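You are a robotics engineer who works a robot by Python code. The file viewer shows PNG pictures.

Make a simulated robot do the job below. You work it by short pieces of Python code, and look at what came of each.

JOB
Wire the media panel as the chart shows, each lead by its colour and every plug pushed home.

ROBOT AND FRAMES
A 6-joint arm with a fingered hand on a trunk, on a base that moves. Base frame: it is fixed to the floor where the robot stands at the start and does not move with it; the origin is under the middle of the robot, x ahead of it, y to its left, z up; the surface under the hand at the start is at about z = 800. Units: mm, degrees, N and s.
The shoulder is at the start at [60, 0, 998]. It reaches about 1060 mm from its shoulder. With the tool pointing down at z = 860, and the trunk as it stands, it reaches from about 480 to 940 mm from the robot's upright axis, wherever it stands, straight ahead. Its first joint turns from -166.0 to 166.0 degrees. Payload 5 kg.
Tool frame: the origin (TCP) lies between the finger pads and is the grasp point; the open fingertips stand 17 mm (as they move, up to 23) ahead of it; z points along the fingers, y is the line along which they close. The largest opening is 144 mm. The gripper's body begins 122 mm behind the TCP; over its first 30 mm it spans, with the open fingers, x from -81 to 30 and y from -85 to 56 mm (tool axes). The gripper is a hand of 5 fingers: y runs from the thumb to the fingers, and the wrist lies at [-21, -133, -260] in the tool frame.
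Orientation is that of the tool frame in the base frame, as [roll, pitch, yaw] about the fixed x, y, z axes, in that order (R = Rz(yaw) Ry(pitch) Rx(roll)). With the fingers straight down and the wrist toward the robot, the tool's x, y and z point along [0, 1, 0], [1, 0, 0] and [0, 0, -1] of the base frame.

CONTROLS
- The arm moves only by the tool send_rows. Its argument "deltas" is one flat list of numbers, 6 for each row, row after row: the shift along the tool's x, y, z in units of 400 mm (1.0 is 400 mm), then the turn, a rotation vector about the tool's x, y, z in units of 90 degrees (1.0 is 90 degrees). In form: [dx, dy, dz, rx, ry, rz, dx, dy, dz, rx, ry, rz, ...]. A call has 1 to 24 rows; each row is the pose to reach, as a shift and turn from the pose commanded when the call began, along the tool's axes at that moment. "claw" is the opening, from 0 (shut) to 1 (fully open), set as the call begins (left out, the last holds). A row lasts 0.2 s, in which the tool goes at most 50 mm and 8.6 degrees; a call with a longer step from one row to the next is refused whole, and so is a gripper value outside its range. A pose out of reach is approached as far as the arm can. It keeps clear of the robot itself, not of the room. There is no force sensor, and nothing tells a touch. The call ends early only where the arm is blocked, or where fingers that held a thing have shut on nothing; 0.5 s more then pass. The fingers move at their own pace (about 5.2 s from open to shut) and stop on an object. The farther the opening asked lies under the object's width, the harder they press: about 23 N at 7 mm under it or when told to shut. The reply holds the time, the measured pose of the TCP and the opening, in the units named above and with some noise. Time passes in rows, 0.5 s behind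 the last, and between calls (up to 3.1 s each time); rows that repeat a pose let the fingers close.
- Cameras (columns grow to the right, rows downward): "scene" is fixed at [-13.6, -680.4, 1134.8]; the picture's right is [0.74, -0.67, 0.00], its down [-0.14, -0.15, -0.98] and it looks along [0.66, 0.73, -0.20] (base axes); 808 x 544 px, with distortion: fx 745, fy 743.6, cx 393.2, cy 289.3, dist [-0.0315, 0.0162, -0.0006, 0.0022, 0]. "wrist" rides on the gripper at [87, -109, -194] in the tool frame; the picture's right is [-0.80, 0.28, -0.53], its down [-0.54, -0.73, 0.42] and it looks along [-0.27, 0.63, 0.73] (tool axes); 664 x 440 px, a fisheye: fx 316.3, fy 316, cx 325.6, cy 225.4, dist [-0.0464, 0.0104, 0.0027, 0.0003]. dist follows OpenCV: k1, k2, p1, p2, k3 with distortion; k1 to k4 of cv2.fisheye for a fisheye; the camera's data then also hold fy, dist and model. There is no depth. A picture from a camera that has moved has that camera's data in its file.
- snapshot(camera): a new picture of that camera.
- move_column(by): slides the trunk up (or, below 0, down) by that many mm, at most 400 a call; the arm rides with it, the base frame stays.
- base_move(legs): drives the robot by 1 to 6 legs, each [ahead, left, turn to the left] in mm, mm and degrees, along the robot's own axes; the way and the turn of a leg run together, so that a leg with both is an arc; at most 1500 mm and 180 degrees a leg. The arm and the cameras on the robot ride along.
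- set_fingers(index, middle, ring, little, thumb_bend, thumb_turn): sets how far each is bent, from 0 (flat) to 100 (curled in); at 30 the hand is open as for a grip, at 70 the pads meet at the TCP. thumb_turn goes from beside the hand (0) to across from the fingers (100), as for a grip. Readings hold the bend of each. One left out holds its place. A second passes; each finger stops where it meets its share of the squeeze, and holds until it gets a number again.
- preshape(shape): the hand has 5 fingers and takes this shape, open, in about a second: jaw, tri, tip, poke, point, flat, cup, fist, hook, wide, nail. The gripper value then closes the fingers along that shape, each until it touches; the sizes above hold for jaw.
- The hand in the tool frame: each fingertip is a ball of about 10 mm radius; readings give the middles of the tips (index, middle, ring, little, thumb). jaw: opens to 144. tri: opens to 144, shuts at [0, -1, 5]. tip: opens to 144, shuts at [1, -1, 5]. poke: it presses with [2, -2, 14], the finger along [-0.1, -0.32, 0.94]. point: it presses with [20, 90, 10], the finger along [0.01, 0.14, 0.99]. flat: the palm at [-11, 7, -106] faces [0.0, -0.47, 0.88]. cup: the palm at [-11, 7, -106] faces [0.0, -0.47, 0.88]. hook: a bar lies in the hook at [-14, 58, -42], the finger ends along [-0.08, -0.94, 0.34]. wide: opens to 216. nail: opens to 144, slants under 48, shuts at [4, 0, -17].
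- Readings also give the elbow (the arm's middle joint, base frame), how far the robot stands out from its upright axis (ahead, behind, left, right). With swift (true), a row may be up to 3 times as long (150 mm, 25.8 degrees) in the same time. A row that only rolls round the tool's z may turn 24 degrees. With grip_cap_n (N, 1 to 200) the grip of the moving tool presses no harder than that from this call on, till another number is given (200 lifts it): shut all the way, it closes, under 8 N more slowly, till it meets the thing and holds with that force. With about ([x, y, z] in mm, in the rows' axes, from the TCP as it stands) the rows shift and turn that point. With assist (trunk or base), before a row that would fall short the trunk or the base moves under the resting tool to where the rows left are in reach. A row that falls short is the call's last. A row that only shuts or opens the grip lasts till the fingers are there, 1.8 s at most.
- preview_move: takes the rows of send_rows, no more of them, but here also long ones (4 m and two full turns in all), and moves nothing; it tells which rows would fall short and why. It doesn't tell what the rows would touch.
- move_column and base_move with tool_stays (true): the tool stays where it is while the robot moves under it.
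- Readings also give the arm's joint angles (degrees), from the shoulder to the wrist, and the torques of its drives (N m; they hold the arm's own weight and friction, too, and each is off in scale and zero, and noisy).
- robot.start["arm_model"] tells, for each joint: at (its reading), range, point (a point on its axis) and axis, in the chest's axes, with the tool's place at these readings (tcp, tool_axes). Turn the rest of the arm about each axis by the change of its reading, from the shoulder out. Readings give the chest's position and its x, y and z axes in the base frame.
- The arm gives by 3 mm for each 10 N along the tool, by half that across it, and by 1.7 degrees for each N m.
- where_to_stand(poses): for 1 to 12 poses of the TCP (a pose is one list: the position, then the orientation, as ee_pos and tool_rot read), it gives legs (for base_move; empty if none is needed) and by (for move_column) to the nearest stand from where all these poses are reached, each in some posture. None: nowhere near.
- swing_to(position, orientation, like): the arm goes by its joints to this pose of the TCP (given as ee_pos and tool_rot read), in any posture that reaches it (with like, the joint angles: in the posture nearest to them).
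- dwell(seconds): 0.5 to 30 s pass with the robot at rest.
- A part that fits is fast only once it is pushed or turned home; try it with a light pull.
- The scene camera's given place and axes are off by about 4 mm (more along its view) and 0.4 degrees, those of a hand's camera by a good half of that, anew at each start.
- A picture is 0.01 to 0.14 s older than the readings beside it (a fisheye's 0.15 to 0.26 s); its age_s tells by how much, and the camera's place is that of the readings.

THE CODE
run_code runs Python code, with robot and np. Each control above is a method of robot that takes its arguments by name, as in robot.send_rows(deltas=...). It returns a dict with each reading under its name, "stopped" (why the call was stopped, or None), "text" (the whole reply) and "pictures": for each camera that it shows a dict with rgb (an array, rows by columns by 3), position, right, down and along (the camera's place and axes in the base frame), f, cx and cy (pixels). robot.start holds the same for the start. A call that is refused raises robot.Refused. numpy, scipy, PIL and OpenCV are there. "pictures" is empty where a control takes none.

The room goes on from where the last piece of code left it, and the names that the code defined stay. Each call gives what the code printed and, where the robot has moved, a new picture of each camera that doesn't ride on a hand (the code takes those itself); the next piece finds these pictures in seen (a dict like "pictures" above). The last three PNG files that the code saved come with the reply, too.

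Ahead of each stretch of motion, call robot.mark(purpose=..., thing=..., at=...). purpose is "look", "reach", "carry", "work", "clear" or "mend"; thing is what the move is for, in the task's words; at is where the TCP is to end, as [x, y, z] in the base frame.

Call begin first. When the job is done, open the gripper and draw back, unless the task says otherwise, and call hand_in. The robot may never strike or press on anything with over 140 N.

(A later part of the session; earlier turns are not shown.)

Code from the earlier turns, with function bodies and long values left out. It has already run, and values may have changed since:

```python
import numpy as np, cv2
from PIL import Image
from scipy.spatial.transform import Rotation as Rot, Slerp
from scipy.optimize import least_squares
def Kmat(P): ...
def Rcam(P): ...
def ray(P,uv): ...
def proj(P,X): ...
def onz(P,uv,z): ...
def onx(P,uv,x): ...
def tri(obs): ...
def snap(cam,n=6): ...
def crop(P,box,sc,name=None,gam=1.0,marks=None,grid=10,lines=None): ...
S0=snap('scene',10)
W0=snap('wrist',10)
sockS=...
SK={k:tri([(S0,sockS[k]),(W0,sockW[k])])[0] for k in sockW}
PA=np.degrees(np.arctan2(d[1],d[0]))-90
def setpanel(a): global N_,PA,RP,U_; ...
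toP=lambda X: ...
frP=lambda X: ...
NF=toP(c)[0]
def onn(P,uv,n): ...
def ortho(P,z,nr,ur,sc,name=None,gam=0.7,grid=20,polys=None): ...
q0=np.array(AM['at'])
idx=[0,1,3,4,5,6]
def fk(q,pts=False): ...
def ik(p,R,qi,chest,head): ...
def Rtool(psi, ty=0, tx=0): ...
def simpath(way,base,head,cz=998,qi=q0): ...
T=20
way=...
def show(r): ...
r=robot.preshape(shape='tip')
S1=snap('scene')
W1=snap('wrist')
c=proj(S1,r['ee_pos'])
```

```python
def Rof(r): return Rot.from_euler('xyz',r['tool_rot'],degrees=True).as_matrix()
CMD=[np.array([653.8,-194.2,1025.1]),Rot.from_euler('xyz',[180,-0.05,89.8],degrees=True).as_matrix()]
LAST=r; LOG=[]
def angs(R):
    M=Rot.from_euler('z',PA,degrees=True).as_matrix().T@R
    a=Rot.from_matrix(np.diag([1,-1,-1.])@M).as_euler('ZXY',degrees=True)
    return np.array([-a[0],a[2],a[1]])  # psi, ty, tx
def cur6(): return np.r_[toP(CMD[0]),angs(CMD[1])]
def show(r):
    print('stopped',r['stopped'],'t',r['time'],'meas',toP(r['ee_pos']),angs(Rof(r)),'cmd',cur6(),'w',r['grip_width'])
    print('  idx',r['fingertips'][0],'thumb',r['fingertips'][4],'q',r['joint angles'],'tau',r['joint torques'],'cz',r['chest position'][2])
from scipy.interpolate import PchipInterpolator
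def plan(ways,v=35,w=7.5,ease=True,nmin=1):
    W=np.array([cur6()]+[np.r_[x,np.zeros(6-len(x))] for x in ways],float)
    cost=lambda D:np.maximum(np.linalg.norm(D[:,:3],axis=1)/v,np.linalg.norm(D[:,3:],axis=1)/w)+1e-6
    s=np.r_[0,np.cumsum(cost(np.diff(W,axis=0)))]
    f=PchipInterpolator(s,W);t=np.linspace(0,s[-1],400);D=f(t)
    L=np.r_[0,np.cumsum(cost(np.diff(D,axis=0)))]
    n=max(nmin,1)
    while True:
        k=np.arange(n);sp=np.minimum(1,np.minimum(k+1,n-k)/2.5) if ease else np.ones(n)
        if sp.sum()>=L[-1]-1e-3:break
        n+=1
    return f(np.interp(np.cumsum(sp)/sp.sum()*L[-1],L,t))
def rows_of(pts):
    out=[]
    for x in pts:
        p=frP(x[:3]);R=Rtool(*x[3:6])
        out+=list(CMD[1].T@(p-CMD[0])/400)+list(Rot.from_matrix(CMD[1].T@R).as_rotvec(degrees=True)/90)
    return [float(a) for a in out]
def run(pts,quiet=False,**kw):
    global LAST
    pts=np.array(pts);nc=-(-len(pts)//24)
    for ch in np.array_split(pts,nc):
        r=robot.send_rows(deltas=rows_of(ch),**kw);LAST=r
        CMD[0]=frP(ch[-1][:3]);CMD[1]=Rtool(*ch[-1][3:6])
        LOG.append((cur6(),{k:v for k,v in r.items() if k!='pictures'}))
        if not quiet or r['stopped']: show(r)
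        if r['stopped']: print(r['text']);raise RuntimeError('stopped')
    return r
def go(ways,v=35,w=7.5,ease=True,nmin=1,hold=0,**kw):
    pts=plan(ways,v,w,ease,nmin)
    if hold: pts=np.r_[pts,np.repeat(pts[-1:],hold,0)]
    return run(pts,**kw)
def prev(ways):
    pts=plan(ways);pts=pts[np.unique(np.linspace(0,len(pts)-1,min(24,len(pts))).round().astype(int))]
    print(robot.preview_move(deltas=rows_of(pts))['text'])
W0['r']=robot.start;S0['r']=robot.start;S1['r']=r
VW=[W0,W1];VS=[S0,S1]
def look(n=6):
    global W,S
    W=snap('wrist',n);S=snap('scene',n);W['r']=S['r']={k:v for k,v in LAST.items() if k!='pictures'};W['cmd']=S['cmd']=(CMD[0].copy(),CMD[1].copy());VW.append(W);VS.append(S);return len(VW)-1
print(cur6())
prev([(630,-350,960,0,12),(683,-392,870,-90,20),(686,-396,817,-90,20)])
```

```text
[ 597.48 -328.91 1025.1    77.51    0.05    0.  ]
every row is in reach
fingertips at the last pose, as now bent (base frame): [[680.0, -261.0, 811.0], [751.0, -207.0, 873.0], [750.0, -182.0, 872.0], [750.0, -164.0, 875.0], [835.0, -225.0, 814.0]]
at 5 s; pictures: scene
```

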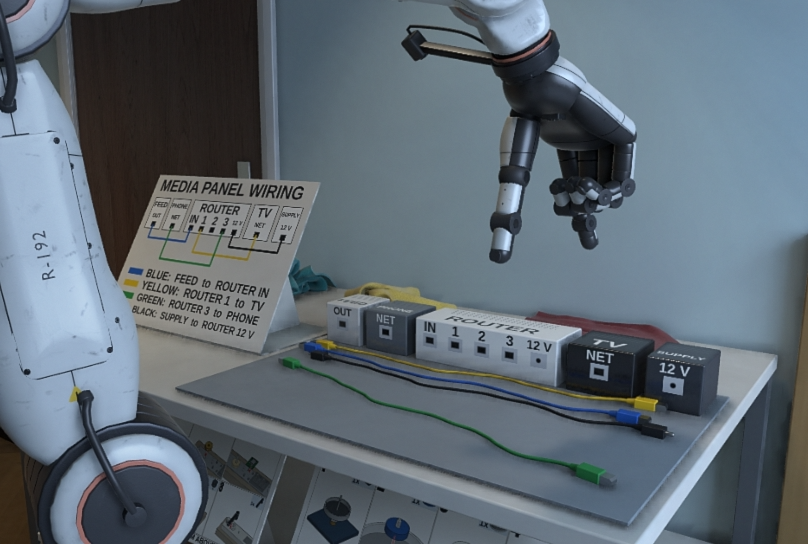

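```python
def mark(p,t,x): robot.mark(purpose=p,thing=t,at=[round(float(a),1) for a in frP(x[:3])])
mark('reach','blue lead, right plug',(686,-396,817))
go([(635,-355,950,0,14)],claw=0.15);look()
Wa=W;Sa=S
go([(684,-394,865,-90,20)]);look()
crop(Wa,(0,0,664,440),2.2,'a.png',0.7,grid=20)
crop(W,(0,0,664,440),2.2,'b.png',0.7,grid=20)
def tipsW(r): return np.array(r['ee_pos'])+np.array(r['fingertips'])[[0,4]]@Rof(r).T
c=proj(Sa,Sa['r']['ee_pos']);a=crop(Sa,(c[0]-70,c[1]-110,c[0]+70,c[1]+30),6,None,0.6,grid=20,marks=proj(Sa,tipsW(Sa['r'])))
c=proj(S,S['r']['ee_pos']);b=crop(S,(c[0]-70,c[1]-90,c[0]+70,c[1]+50),6,None,0.6,grid=20,marks=proj(S,tipsW(S['r'])))
Image.fromarray(np.hstack([a,b])).save('c.png')
```

```text
stopped None t 7.9 meas [ 633.94 -355.58  949.  ] [ 0.09 13.9  -0.1 ] cmd [ 635. -355.  950.    0.   14.    0.] w 20.7
  idx [1.2, 20.0, 5.8] thumb [-0.3, -21.4, 3.7] q [-6.9, -6.2, 0.0, 107.6, -61.6, 78.7, 79.1] tau [0.31, -15.78, 0.18, -14.78, -2.13, -1.44, 0.01] cz 883.5
stopped None t 11.2 meas [ 683.61 -392.09  863.7 ] [-89.76  20.    -0.19] cmd [ 684. -394.  865.  -90.   20.    0.] w 20.7
  idx [1.2, 20.0, 5.8] thumb [-0.3, -21.4, 3.7] q [-3.9, 43.0, 0.0, 54.3, -94.5, 160.0, 103.2] tau [0.03, -32.98, -0.15, -11.68, -1.48, -0.86, -0.02] cz 882.5
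at 11 s; pictures: scene, a.png, b.png, c.png
```

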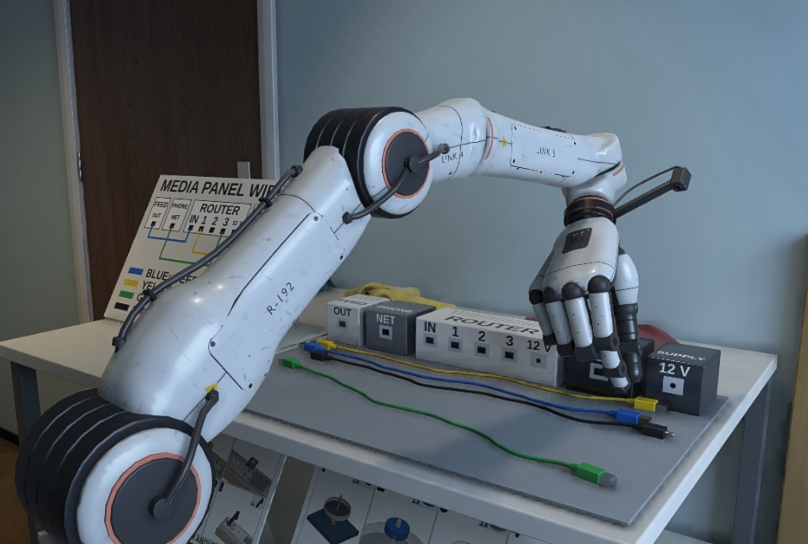

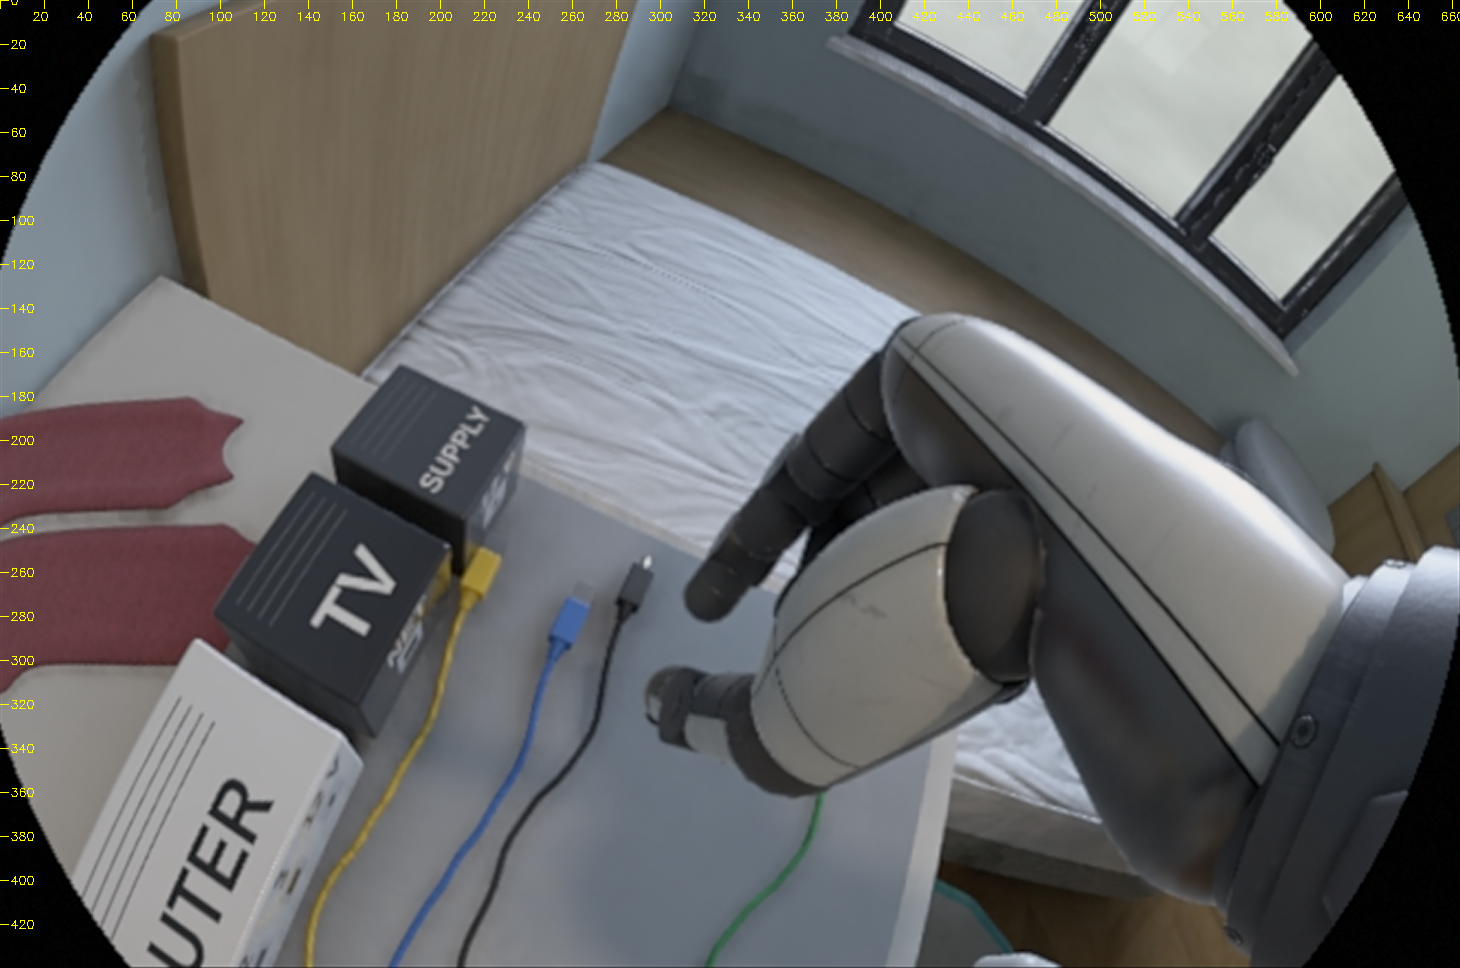

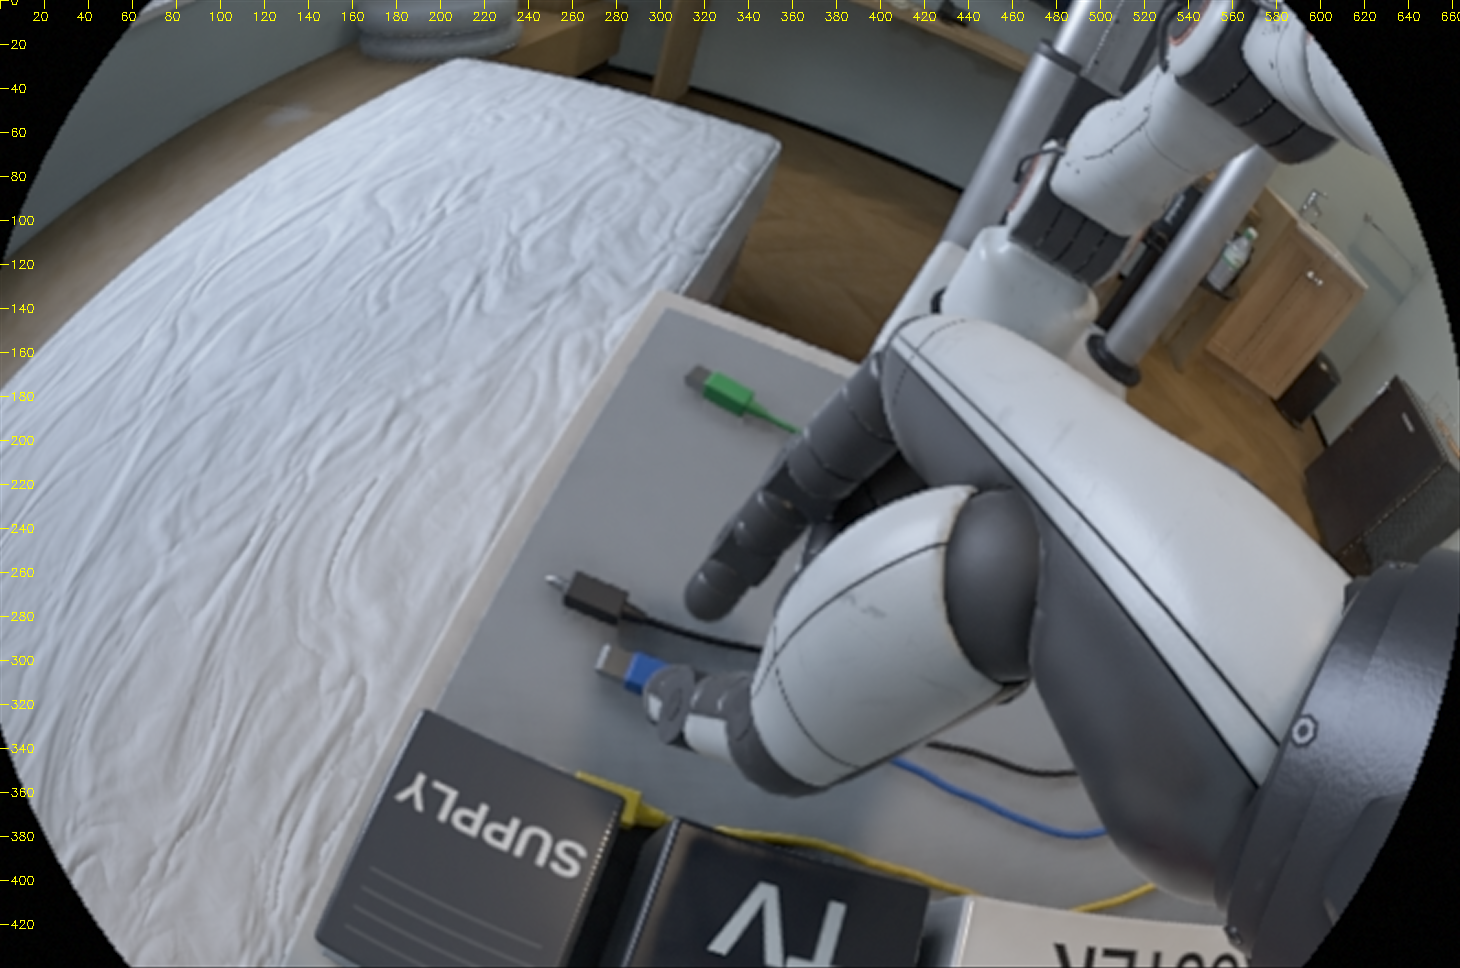

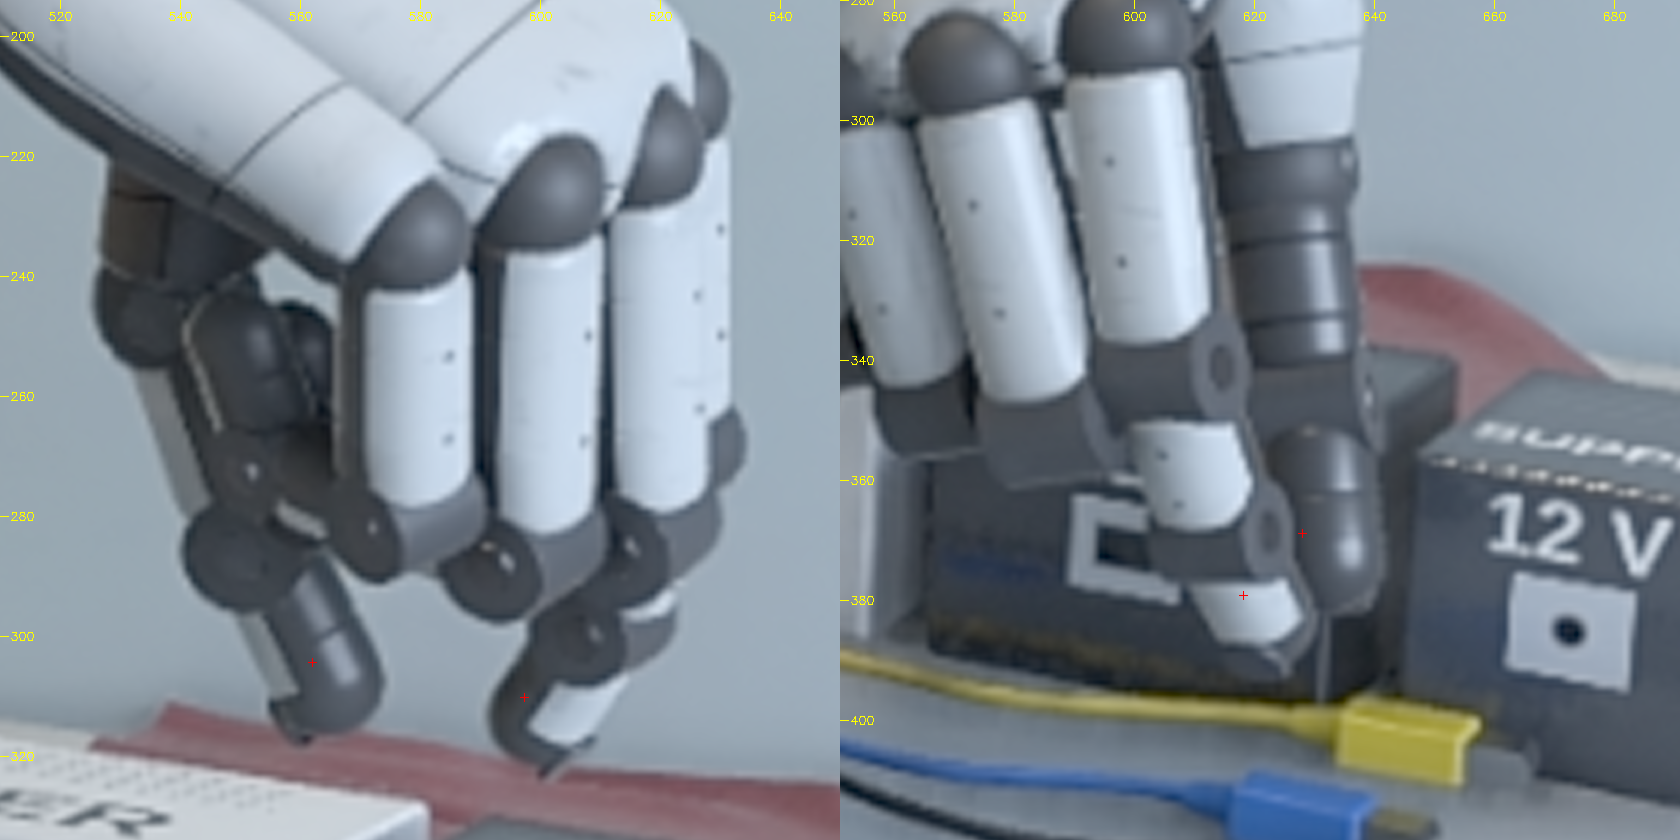

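```python
def tile(ims,nc,name):
    h=max(i.shape[0] for i in ims);w=max(i.shape[1] for i in ims)
    ims=[cv2.copyMakeBorder(i,0,h-i.shape[0],0,w-i.shape[1],cv2.BORDER_CONSTANT) for i in ims]
    while len(ims)%nc: ims.append(np.zeros_like(ims[0]))
    Image.fromarray(np.vstack([np.hstack(ims[i:i+nc]) for i in range(0,len(ims),nc)])).save(name)
from scipy.ndimage import map_coordinates,gaussian_filter
def gray(P):
    if 'g' not in P: P['g']=P['rgb'].mean(2).astype(np.float64)
    return P['g']
def fitcirc(P,c,r,a0,a1,rw=2.0):
    g=gray(P);c=np.array(c,float);r0=r
    for it in range(4):
        pts=[]
        for a in np.radians(np.arange(a0,a1+1,6)):
            d=np.array([np.cos(a),np.sin(a)]);t=np.arange(r-2.5,r+2.5,0.1);xy=c+t[:,None]*d
            v=map_coordinates(g,[xy[:,1],xy[:,0]],order=3,prefilter=False);dv=np.gradient(v);pts.append(xy[np.argmax(dv)])
        pts=np.array(pts)
        s=least_squares(lambda x:np.r_[np.linalg.norm(pts-x[:2],axis=1)-x[2],rw*0.3*(x[2]-r0)],np.r_[c,r],loss='soft_l1',f_scale=0.2);c=s.x[:2];r=s.x[2]
    return c,r,pts
ims=[];TIPOBS=[]
for P,f,c,r_,a0,a1 in[(VS[0],0,(425.7,139.5),8,60,190),(VS[0],4,(319.5,139),10,-5,115),(VS[1],0,(589,241),7.6,70,190),(VS[1],4,(501,253),9.6,-5,100),(VS[2],0,(599,313),7.6,110,210),(VS[2],4,(565.5,308.5),8.3,-30,90),(VW[2],0,(321.5,272),10.5,50,210),(VW[3],0,(321.5,272),10.5,50,210)]:
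    cc,rr,pts=fitcirc(P,c,r_,a0,a1);X=np.array(P['r']['ee_pos'])+Rof(P['r'])@P['r']['fingertips'][f]
    dist=(X-P['position'])@P['along'] if P['model']!='fisheye' else np.linalg.norm(X-P['position'])
    print(f,cc,rr,'pred',proj(P,X),'rad mm',rr*dist/P['f']);TIPOBS.append((P,f,cc))
    ims.append(crop(P,(round(c[0])-16,round(c[1])-16,round(c[0])+16,round(c[1])+16),14,None,0.6,marks=list(pts[::2])+[cc]))
tile(ims,4,'a.png')
tile([ortho(P,866,(745,840),(-480,135),3) for P in VW+[S0]],1,'b.png')
```

```text
0 [426.18 139.23] 8.451114943313646 pred [423.48 136.33] rad mm 10.028729932078353
4 [319.17 138.39] 10.601452321874271 pred [315.7  134.49] rad mm 10.93242334373591
0 [589.16 239.77] 9.372906423951454 pred [585.89 238.17] rad mm 10.897628834740546
4 [500.04 251.78] 11.314136114210147 pred [497.67 248.87] rad mm 11.530898678027672
0 [598.82 313.31] 7.664233443174049 pred [597.32 310.12] rad mm 8.58860278117683
4 [565.24 307.5 ] 8.768740355901366 pred [561.92 304.33] rad mm 10.080937936320355
0 [322.22 271.07] 11.651238260108185 pred [324.36 272.68] rad mm 9.299625737131235
0 [322.14 271.09] 11.472982241491879 pred [325.02 270.31] rad mm 9.154242771058273
at 11 s; pictures: a.png, b.png
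```

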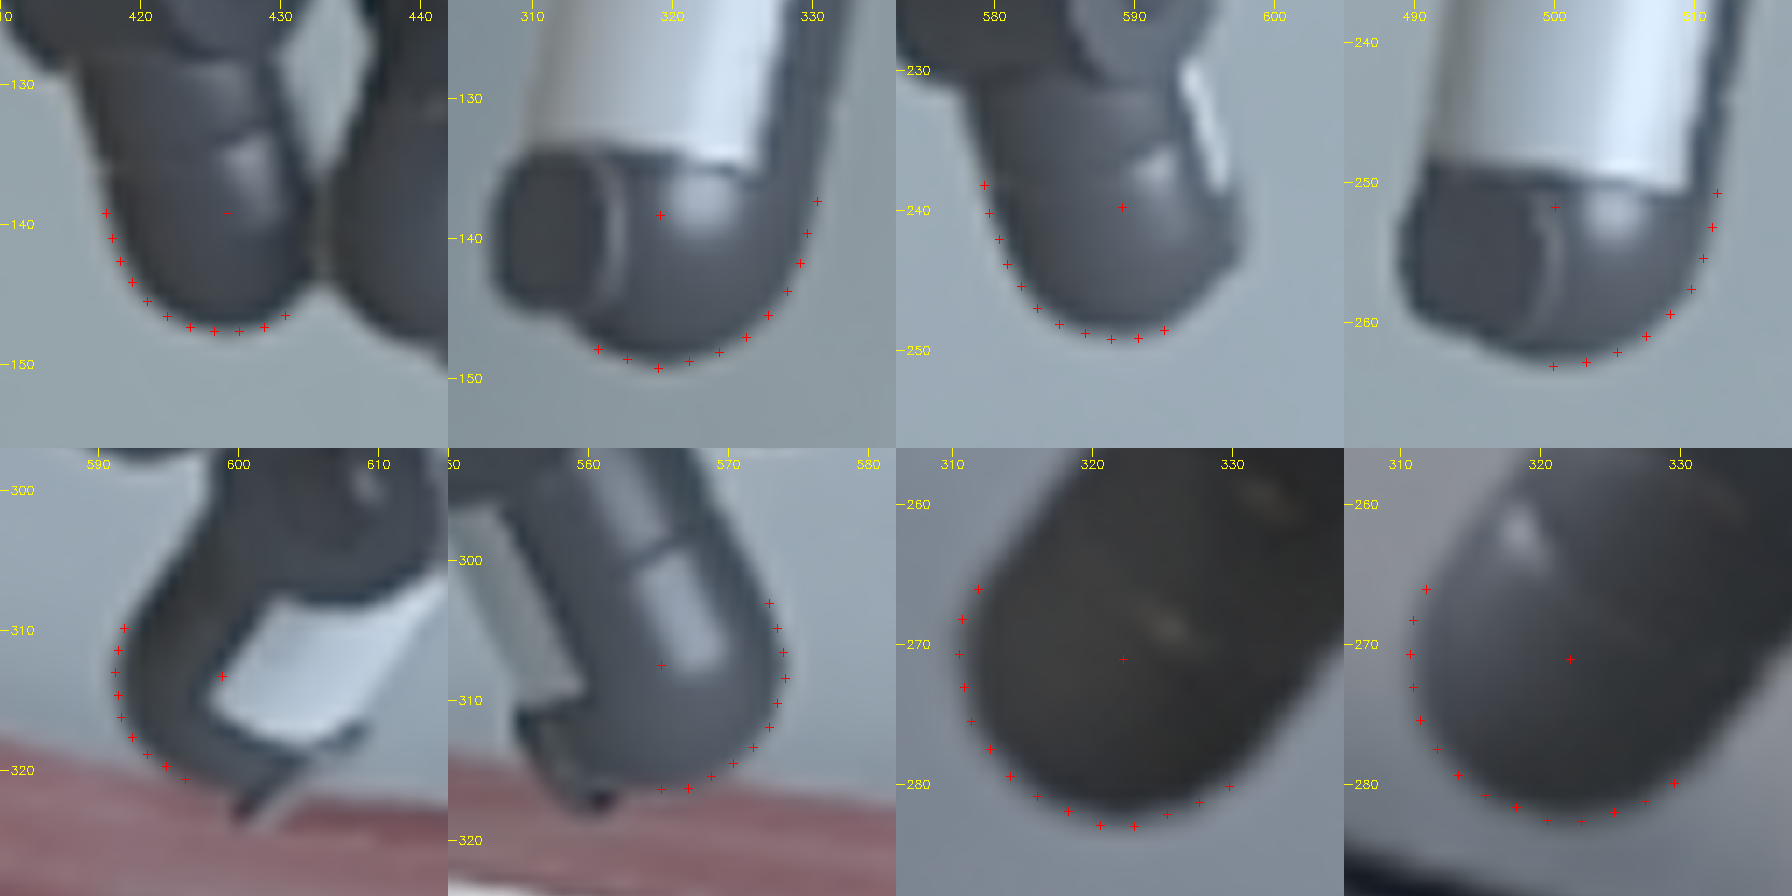

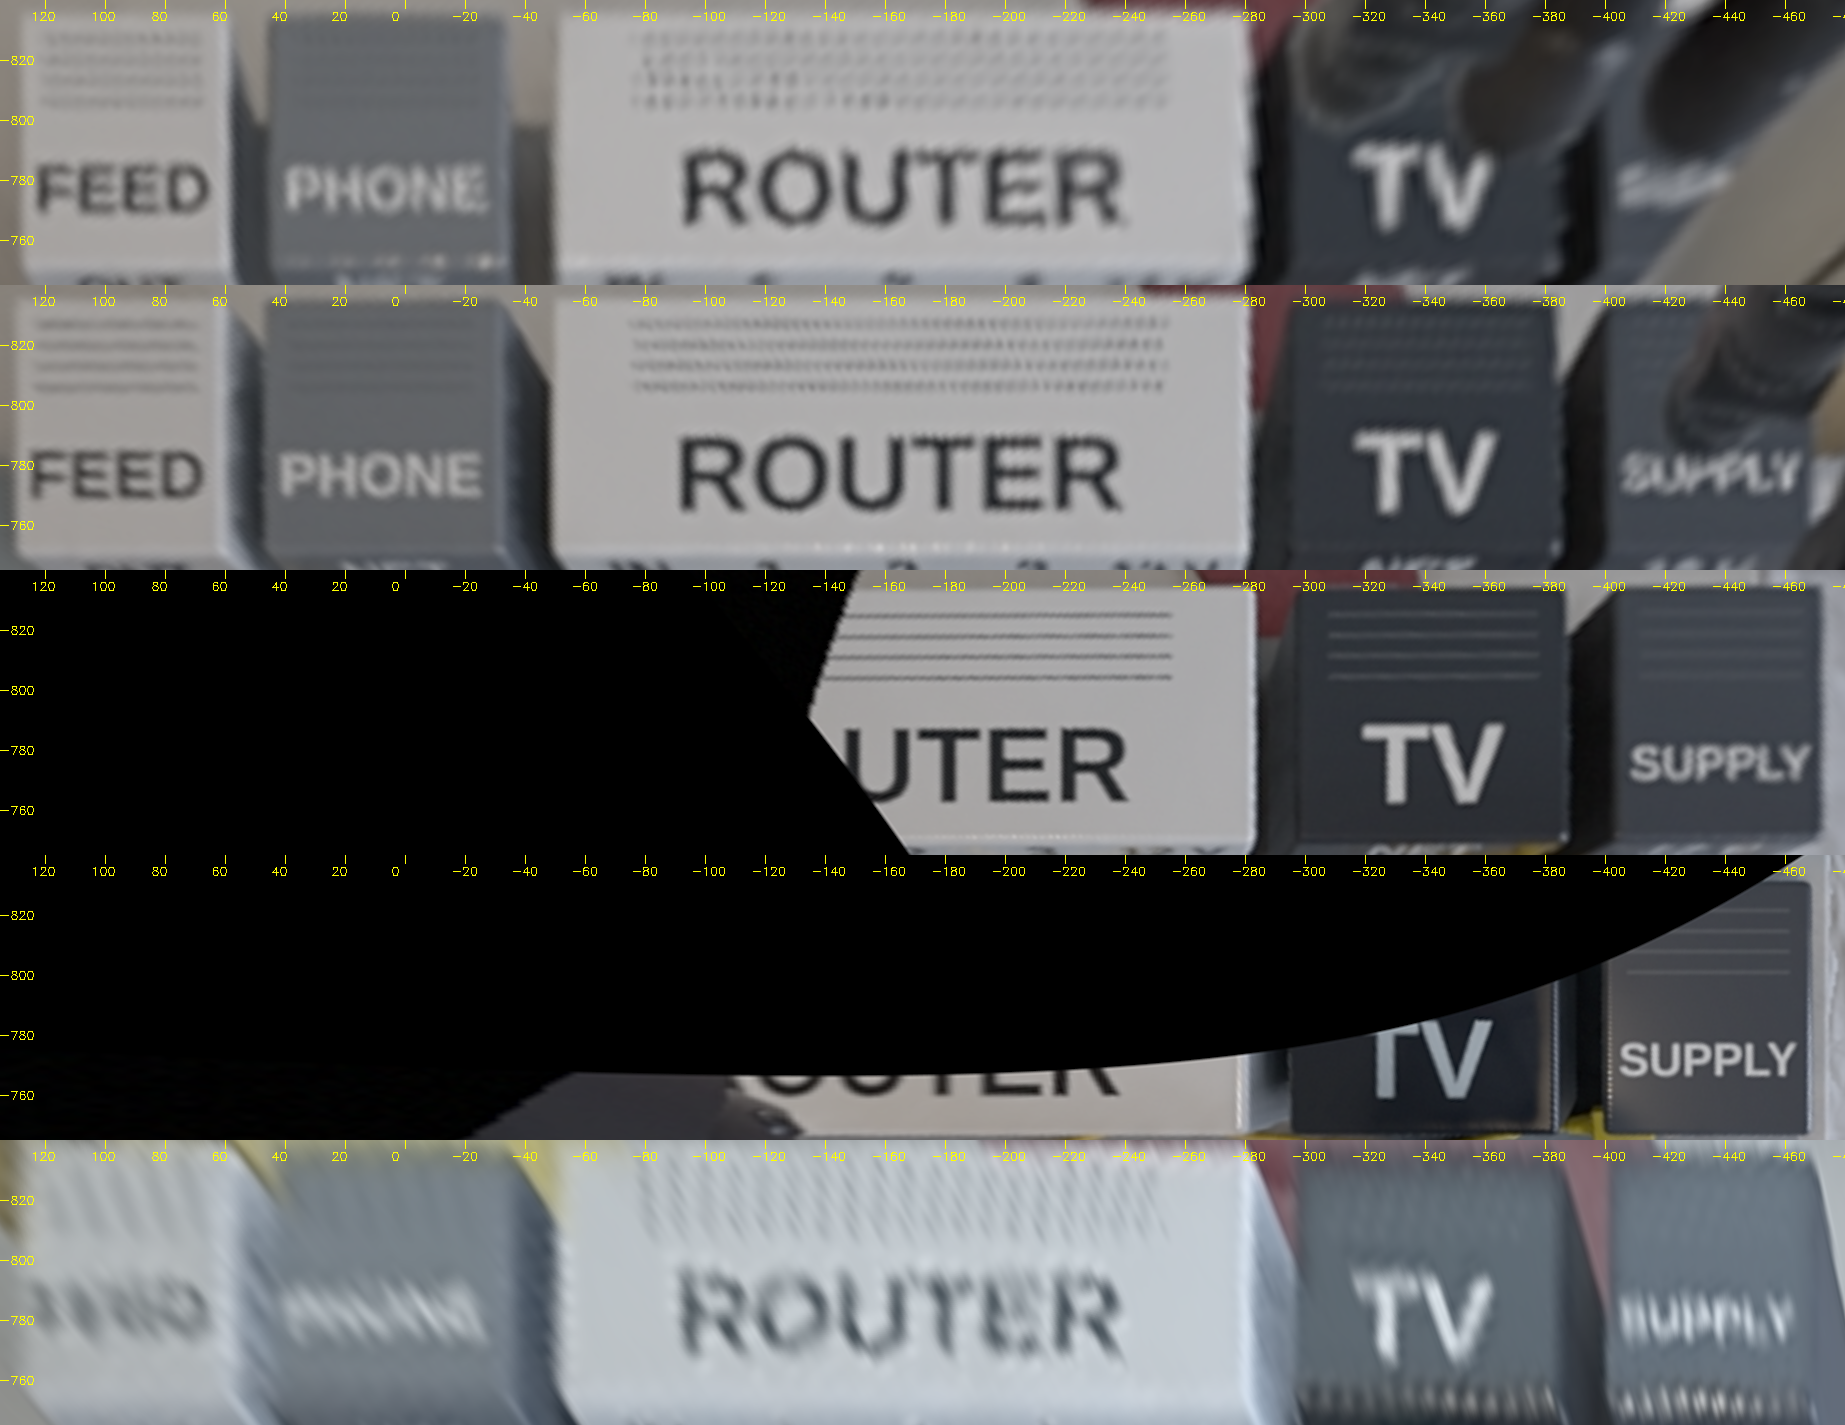

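```python
for P in VW:
    R=Rof(P['r']);p=np.array(P['r']['ee_pos'])
    s='meas %s %s'%(R.T@(P['position']-p),Rot.from_matrix(R.T@Rcam(P).T).as_rotvec(degrees=True))
    if 'cmd' in P: p,R=P['cmd'];s+=' cmd %s %s'%(R.T@(P['position']-p),Rot.from_matrix(R.T@Rcam(P).T).as_rotvec(degrees=True))
    a,b=fk(np.array(P['r']['joint angles']));C=np.array(P['r']['chest axes']).T;p=C@a+P['r']['chest position'];R=C@b
    s+=' fk %s %s'%(R.T@(P['position']-p),Rot.from_matrix(R.T@Rcam(P).T).as_rotvec(degrees=True))
    print(s)
for i in range(3):
    p=robot.snapshot(camera='wrist')['pictures']['wrist'];print(p['position'],p['right'].tolist(),p['age_s'])
print(LAST['pictures'].keys())
```

```text
meas [  86.05 -109.65 -193.25] [-35.02  45.84 142.05] fk [  85.91 -107.8  -193.2 ] [-34.98  45.85 142.24]
meas [  87.02 -109.2  -193.5 ] [-35.15  45.8  142.18] fk [  86.33 -108.21 -192.94] [-35.15  45.85 142.2 ]
meas [  87.63 -109.1  -193.19] [-35.07  45.97 142.18] cmd [  86.5  -108.94 -192.18] [-35.16  46.04 142.01] fk [  88.08 -109.46 -192.63] [-35.04  46.03 142.14]
meas [  87.35 -110.03 -192.6 ] [-35.08  45.78 142.37] cmd [  84.55 -110.4  -191.85] [-34.96  45.93 142.08] fk [  85.8  -110.39 -193.16] [-35.1   45.85 142.24]
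[ 863.  -229.4 1074.2] [-0.4775, 0.8479, 0.23] 0.229
[ 863.  -229.4 1074.2] [-0.4775, 0.8479, 0.23] 0.229
[ 863.  -229.4 1074.2] [-0.4775, 0.8479, 0.23] 0.229
dict_keys([])
at 11 s; pictures: none, as the robot has not moved
```

```python
CW=np.zeros(6);CS=np.zeros(6)
def cor(P,x=None):
    if x is None: x=CW if P['model']=='fisheye' else CS
    R=Rcam(P);R2=Rot.from_rotvec(x[3:],degrees=True).as_matrix()@R
    Q=dict(P);Q['position']=P['position']+R.T@x[:3];Q['right'],Q['down'],Q['along']=R2;return Q
def mount():
    global MP,MR
    MP=np.mean([Rof(P['r']).T@(P['position']-P['r']['ee_pos']) for P in VW],0)
    MR=Rot.from_matrix([Rof(P['r']).T@Rcam(P).T for P in VW]).mean().as_matrix()
mount()
def tool(P):
    R=Rcam(P).T@MR.T;return P['position']-R@MP,R
def patch(P,pl,c,h,res=0.25):
    a=np.arange(-h[0],h[0]+1e-6,res);b=np.arange(-h[1],h[1]+1e-6,res);A,B=np.meshgrid(a,b)
    X=np.tile(np.array(c,float),(A.size,1));X[:,1]+=A.ravel();X[:,0 if pl=='top' else 2]+=B.ravel()
    uv=proj(cor(P),frP(X));H,Wd=P['rgb'].shape[:2]
    if uv[:,0].min()<2 or uv[:,1].min()<2 or uv[:,0].max()>Wd-3 or uv[:,1].max()>H-3: return None
    if P['model']=='fisheye' and np.hypot(uv[:,0]-P['cx'],uv[:,1]-P['cy']).max()>328: return None
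    uv=uv.reshape(len(b),len(a),2).astype(np.float32)
    return cv2.remap(gray(P).astype(np.float32),uv[...,0],uv[...,1],cv2.INTER_CUBIC)
def peak(m):
    y,x=np.unravel_index(m.argmax(),m.shape)
    if x in(0,m.shape[1]-1) or y in(0,m.shape[0]-1): return None
    f=lambda a,b,c:0.5*(a-c)/(a-2*b+c)
    return x+f(*m[y,x-1:x+2]),y+f(*m[y-1:y+2,x]),m[y,x]
def match(P,pl,c,h,T,s=5,sg=0.9):
    I=patch(P,pl,c,(h[0]+s,h[1]+s))
    if I is None: return None
    pk=peak(cv2.matchTemplate(gaussian_filter(I,sg*4),T,cv2.TM_CCOEFF_NORMED))
    if pk is None: return None
    X=np.array(c,float);X[1]+=pk[0]/4-s;X[0 if pl=='top' else 2]+=pk[1]/4-s
    return proj(cor(P),frP(X)),pk[2]
FE={}
def addfeat(name,P,pl,c,h,sg=0.9):
    T=gaussian_filter(patch(P,pl,c,(h[0]+3,h[1]+3)),sg*4)[12:-12,12:-12]
    FE[name]=dict(pl=pl,c=np.array(c,float),h=h,T=T)
for nm,vi,u,n,h in[('FE',1,108,777,(17,12)),('ED',1,81,777,(16,12)),('PH',1,26,777,(17,12)),('NE',1,-11,777,(17,12)),('R',1,-103,777,(15,16)),('OU',1,-141,777,(22,16)),('TE',2,-191,775,(20,16)),('R2',2,-230,775,(15,16)),('T',2,-331,772,(14,17)),('V',2,-354,772,(15,17)),('SU',2,-422,775.5,(15,10)),('LY',2,-455,775.5,(14,10))]:
    addfeat(nm,VW[vi],'top',(n,u,866),h)
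def socktemplate(rnd,h=(10,8)):
    A,B=np.meshgrid(np.arange(-h[0],h[0]+1e-6,.25),np.arange(-h[1],h[1]+1e-6,.25))
    m=(np.hypot(A,B)<3.4) if rnd else (abs(A)<6.5)&(abs(B)<4.8)
    return gaussian_filter(1-m.astype(np.float32),5.5)
SK['SUP']=onn(S0,sockS['SUP'],NF)
for k in SK:
    rnd=k in('12V','SUP');h=(7,6) if rnd else (9,7)
    FE[k]=dict(pl='face',c=toP(SK[k]),h=h,T=socktemplate(rnd,h))
def collect(thr=0.85):
    O=[]
    for vi,P in list(enumerate(VW))+[(-1,S0)]:
        for k,F in FE.items():
            if F['pl']=='face':
                d=toP(P['position'])-F['c']
                if -d[0]/np.linalg.norm(d)<0.28 or vi>F.get('until',1e9): continue
            m=match(P,F['pl'],F['c'],F['h'],F['T'],s=7 if F['pl']=='top' else 4)
            if m and m[1]>thr: O.append((vi,k,m[0],m[1]))
    return O
XO=[]  # extra hand-picked observations (view, name, uv)
XP={}
def BA(O,verbose=True,vn=(0.15,0.03)):
    global CW,CS,PL
    ks=list(FE);xs=list(XP);vs=sorted({o[0] for o in O+XO if o[0]>=0})
    x0=np.r_[CW,CS,np.concatenate([FE[k]['c'] for k in ks]+[XP[k] for k in xs]),np.zeros(6*len(vs)),865,834,751,0];names=ks+xs;nf=len(names)
    by={}
    for o in O: by.setdefault(o[0],[]).append((names.index(o[1]),o[2],0.15 if o[0]>=0 or FE[o[1]]['pl']=='face' else 0.25))
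    for o in XO: by.setdefault(o[0],[]).append((names.index(o[1]),o[2],0.4))
    def f(x,det=False):
        X=x[12:12+3*nf].reshape(-1,3);V=x[12+3*nf:-4].reshape(-1,6);zt,zs,nf_,sl=x[-4:];res=[];D={}
        for vi,L in by.items():
            P=cor(S0,x[6:12]) if vi<0 else cor(VW[vi],x[:6]+V[vs.index(vi)])
            e=proj(P,frP(X[[l[0] for l in L]]))-np.array([l[1] for l in L]);D[vi]=(len(L),round(float(np.sqrt((e**2).mean())),2));res.append((e/np.array([l[2] for l in L])[:,None]).ravel())
        te=[]
        for P,fi,uv in TIPOBS:
            fish=P['model']=='fisheye';vi=[id(a) for a in (VW if fish else VS)].index(id(P));p,R=tool(VW[vi])
            e=proj(cor(P,x[:6] if fish else x[6:12]),p+R@P['r']['fingertips'][fi])-uv;res.append(e/0.7);te.append(e)
        for i,k in enumerate(ks):
            if FE[k]['pl']=='top': res.append([(X[i,2]-zt)/0.05])
            else: res.append([(X[i,2]-zs)/0.05,(X[i,0]-nf_-sl*(X[i,1]+170))/0.05])
        res+=[x[:3]/1.5,x[3:6]/0.2,x[6:9]/np.array([3,3,5]),x[9:12]/0.3,(V/np.array([vn[0]]*3+[vn[1]]*3)).ravel()]
        if det: return D,np.array(te),V
        return np.concatenate(res)
    s=least_squares(f,x0,loss='soft_l1',f_scale=2,x_scale='jac',max_nfev=25);x=s.x
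    CW=x[:6];CS=x[6:12];X=x[12:12+3*nf].reshape(-1,3);PL=x[-4:]
    for i,k in enumerate(names):
        if k in FE: FE[k]['c']=X[i]
        else: XP[k]=X[i]
    if verbose:
        D,te,V=f(x,True);print('cost',s.cost,D);print('CW',CW,'CS',CS,'planes',PL[:3],np.degrees(PL[3]));print('tips',te.ravel());print('V rms',np.sqrt((V**2).mean(0)))
        print({k:FE[k]['c'].round(1).tolist() for k in SK})
for it in range(2):
    O=collect();print([(o[0],o[1]) for o in O]) if it else 0;BA(O)
```

```text
Traceback (most recent call last):
  File "code15", line 39, in <module>
    addfeat(nm,VW[vi],'top',(n,u,866),h)
    ~~~~~~~^^^^^^^^^^^^^^^^^^^^^^^^^^^^^
  File "code15", line 36, in addfeat
    T=gaussian_filter(patch(P,pl,c,(h[0]+3,h[1]+3)),sg*4)[12:-12,12:-12]
      ~~~~~~~~~~~~~~~~~~~~~~~~~~~~~~~~~~~~~~~~~~~~~~~~~~~^^^^^^^^^^^^^^^
IndexError: too many indices for array: array is 0-dimensional, but 2 were indexed
at 11 s; pictures: none, as the robot has not moved
```

```python
for nm,vi,u,n,h in[('FE',0,108,777,(16,12)),('ED',0,80,777,(16,12)),('PH',1,26,777,(17,12)),('NE',1,-11,777,(17,12)),('R',1,-103,777,(15,16)),('OU',1,-141,777,(22,16)),('TE',2,-191,775,(20,16)),('R2',2,-230,775,(15,16)),('T',2,-331,772,(14,17)),('V',2,-354,772,(15,17)),('SU',2,-422,775.5,(15,10)),('LY',2,-455,775.5,(14,10))]:
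    addfeat(nm,VW[vi],'top',(n,u,866),h)
def socktemplate(rnd,h=(10,8)):
    A,B=np.meshgrid(np.arange(-h[0],h[0]+1e-6,.25),np.arange(-h[1],h[1]+1e-6,.25))
    m=(np.hypot(A,B)<3.4) if rnd else (abs(A)<6.5)&(abs(B)<4.8)
    return gaussian_filter(1-m.astype(np.float32),5.5)
SK['SUP']=onn(S0,sockS['SUP'],NF)
for k in SK:
    rnd=k in('12V','SUP');h=(7,6) if rnd else (9,7)
    FE[k]=dict(pl='face',c=toP(SK[k]),h=h,T=socktemplate(rnd,h))
def collect(thr=0.85):
    O=[]
    for vi,P in list(enumerate(VW))+[(-1,S0)]:
        for k,F in FE.items():
            if F['pl']=='face':
                d=toP(P['position'])-F['c']
                if -d[0]/np.linalg.norm(d)<0.28 or vi>F.get('until',1e9): continue
            m=match(P,F['pl'],F['c'],F['h'],F['T'],s=7 if F['pl']=='top' else 4)
            if m and m[1]>thr: O.append((vi,k,m[0],m[1]))
    return O
XO=[]  # extra hand-picked observations (view, name, uv)
XP={}
def BA(O,verbose=True,vn=(0.15,0.03)):
    global CW,CS,PL,VV
    ks=list(FE);xs=list(XP);vs=sorted({o[0] for o in O+XO if o[0]>=0})
    x0=np.r_[CW,CS,np.concatenate([FE[k]['c'] for k in ks]+[XP[k] for k in xs]),np.zeros(6*len(vs)),865,834,751,0];names=ks+xs;nf=len(names)
    by={}
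    for o in O: by.setdefault(o[0],[]).append((names.index(o[1]),o[2],0.15 if o[0]>=0 or FE[o[1]]['pl']=='face' else 0.25))
    for o in XO: by.setdefault(o[0],[]).append((names.index(o[1]),o[2],0.4))
    def f(x,det=False):
        X=x[12:12+3*nf].reshape(-1,3);V=x[12+3*nf:-4].reshape(-1,6);zt,zs,nf_,sl=x[-4:];res=[];D={}
        for vi,L in by.items():
            P=cor(S0,x[6:12]) if vi<0 else cor(VW[vi],x[:6]+V[vs.index(vi)])
            e=proj(P,frP(X[[l[0] for l in L]]))-np.array([l[1] for l in L]);D[vi]=(len(L),round(float(np.sqrt((e**2).mean())),2));res.append((e/np.array([l[2] for l in L])[:,None]).ravel())
        te=[]
        for P,fi,uv in TIPOBS:
            fish=P['model']=='fisheye';vi=[id(a) for a in (VW if fish else VS)].index(id(P));p,R=tool(VW[vi])
            e=proj(cor(P,x[:6] if fish else x[6:12]),p+R@P['r']['fingertips'][fi])-uv;res.append(e/0.7);te.append(e)
        for i,k in enumerate(ks):
            if FE[k]['pl']=='top': res.append([(X[i,2]-zt)/0.05])
            else: res.append([(X[i,2]-zs)/0.05,(X[i,0]-nf_-sl*(X[i,1]+170))/0.05])
        res+=[x[:3]/1.5,x[3:6]/0.2,x[6:9]/np.array([3,3,5]),x[9:12]/0.3,(V/np.array([vn[0]]*3+[vn[1]]*3)).ravel()]
        if det: return D,np.array(te),V
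        return np.concatenate(res)
    s=least_squares(f,x0,loss='soft_l1',f_scale=2,x_scale='jac',max_nfev=25);x=s.x
    CW=x[:6];CS=x[6:12];X=x[12:12+3*nf].reshape(-1,3);PL=x[-4:]
    for i,k in enumerate(names):
        if k in FE: FE[k]['c']=X[i]
        else: XP[k]=X[i]
    D,te,V=f(x,True);VV=dict(zip(vs,V))
    if verbose:
        print('cost',s.cost,D);print('CW',CW,'CS',CS,'planes',PL[:3],np.degrees(PL[3]));print('tips',te.ravel());print('V rms',np.sqrt((V**2).mean(0)))
        print({k:FE[k]['c'].round(1).tolist() for k in SK})
for it in range(2):
    O=collect();print([(o[0],o[1]) for o in O]) if it else 0;BA(O)
X=frP([684,-398,806])
tile([crop(P,(*(proj(cor(P),X)-(30,22)),*(proj(cor(P),X)+(30,22))),14,None,0.7) for P in(S0,VW[1],VW[2],VW[3])],2,'a.png')
```

```text
cost 144.85803017236117 {0: (19, 0.13), 1: (18, 0.13), 2: (5, 0.24), 3: (2, 0.13), -1: (18, 0.1)}
CW [-1.13  0.71 -1.55  0.08 -0.09 -0.26] CS [-1.58 -0.36 -9.34  0.03  0.07  0.02] planes [866.29 833.9  750.83] 0.11146779395213004
tips [-0.41 -1.48  0.51 -2.26 -2.69 -1.42 -0.85 -2.86 -0.56 -3.77 -2.01 -3.65  2.96 -1.22  3.03 -1.24]
V rms [0.54 0.48 0.59 0.08 0.06 0.01]
{'FEED': [751.3, 95.0, 833.9], 'PHONE': [751.2, 6.7, 833.9], 'IN': [751.0, -76.0, 833.9], '1': [750.9, -120.5, 833.9], '2': [750.8, -165.2, 833.9], '3': [750.7, -209.7, 833.9], '12V': [750.7, -254.3, 833.9], 'TV': [750.5, -340.4, 833.9], 'SUP': [750.3, -435.7, 833.9]}
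[(0, 'FE'), (0, 'ED'), (0, 'PH'), (0, 'NE'), (0, 'R'), (0, 'OU'), (0, 'TE'), (0, 'R2'), (0, 'T'), (0, 'V'), (0, 'SU'), (0, 'FEED'), (0, 'PHONE'), (0, 'IN'), (0, '1'), (0, '2'), (0, '3'), (0, '12V'), (0, 'TV'), (1, 'ED'), (1, 'PH'), (1, 'NE'), (1, 'R'), (1, 'OU'), (1, 'TE'), (1, 'R2'), (1, 'T'), (1, 'V'), (1, 'SU'), (1, 'LY'), (1, 'FEED'), (1, 'PHONE'), (1, 'IN'), (1, '1'), (1, '2'), (1, '3'), (1, '12V'), (1, 'TV'), (1, 'SUP'), (2, 'R2'), (2, 'T'), (2, 'V'), (2, 'SU'), (2, 'LY'), (3, 'SU'), (3, 'LY'), (-1, 'PH'), (-1, 'NE'), (-1, 'R'), (-1, 'OU'), (-1, 'R2'), (-1, 'T'), (-1, 'V'), (-1, 'SU'), (-1, 'LY'), (-1, 'FEED'), (-1, 'PHONE'), (-1, 'IN'), (-1, '1'), (-1, '2'), (-1, '3'), (-1, '12V'), (-1, 'TV'), (-1, 'SUP')]
cost 24.365243234324762 {0: (19, 0.06), 1: (20, 0.07), 2: (5, 0.05), 3: (2, 0.08), -1: (18, 0.05)}
CW [-0.04 -0.52 -1.4   0.17 -0.14  0.11] CS [ 0.01 -3.42 -3.24  0.02  0.19  0.11] planes [871.35 839.19 746.45] -0.12692601764894781
tips [ 0.26  0.21  0.19 -0.49 -0.98  1.25  0.07  0.08  1.13 -0.45 -0.6  -0.49  1.03 -0.19  1.1  -0.22]
V rms [0.08 0.16 0.03 0.04 0.02 0.01]
{'FEED': [745.9, 90.9, 839.2], 'PHONE': [746.1, 3.9, 839.2], 'IN': [746.3, -78.0, 839.2], '1': [746.4, -121.9, 839.2], '2': [746.4, -166.0, 839.2], '3': [746.5, -210.1, 839.2], '12V': [746.6, -254.2, 839.2], 'TV': [746.8, -339.4, 839.2], 'SUP': [747.0, -433.6, 839.2]}
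at 11 s; pictures: a.png
```

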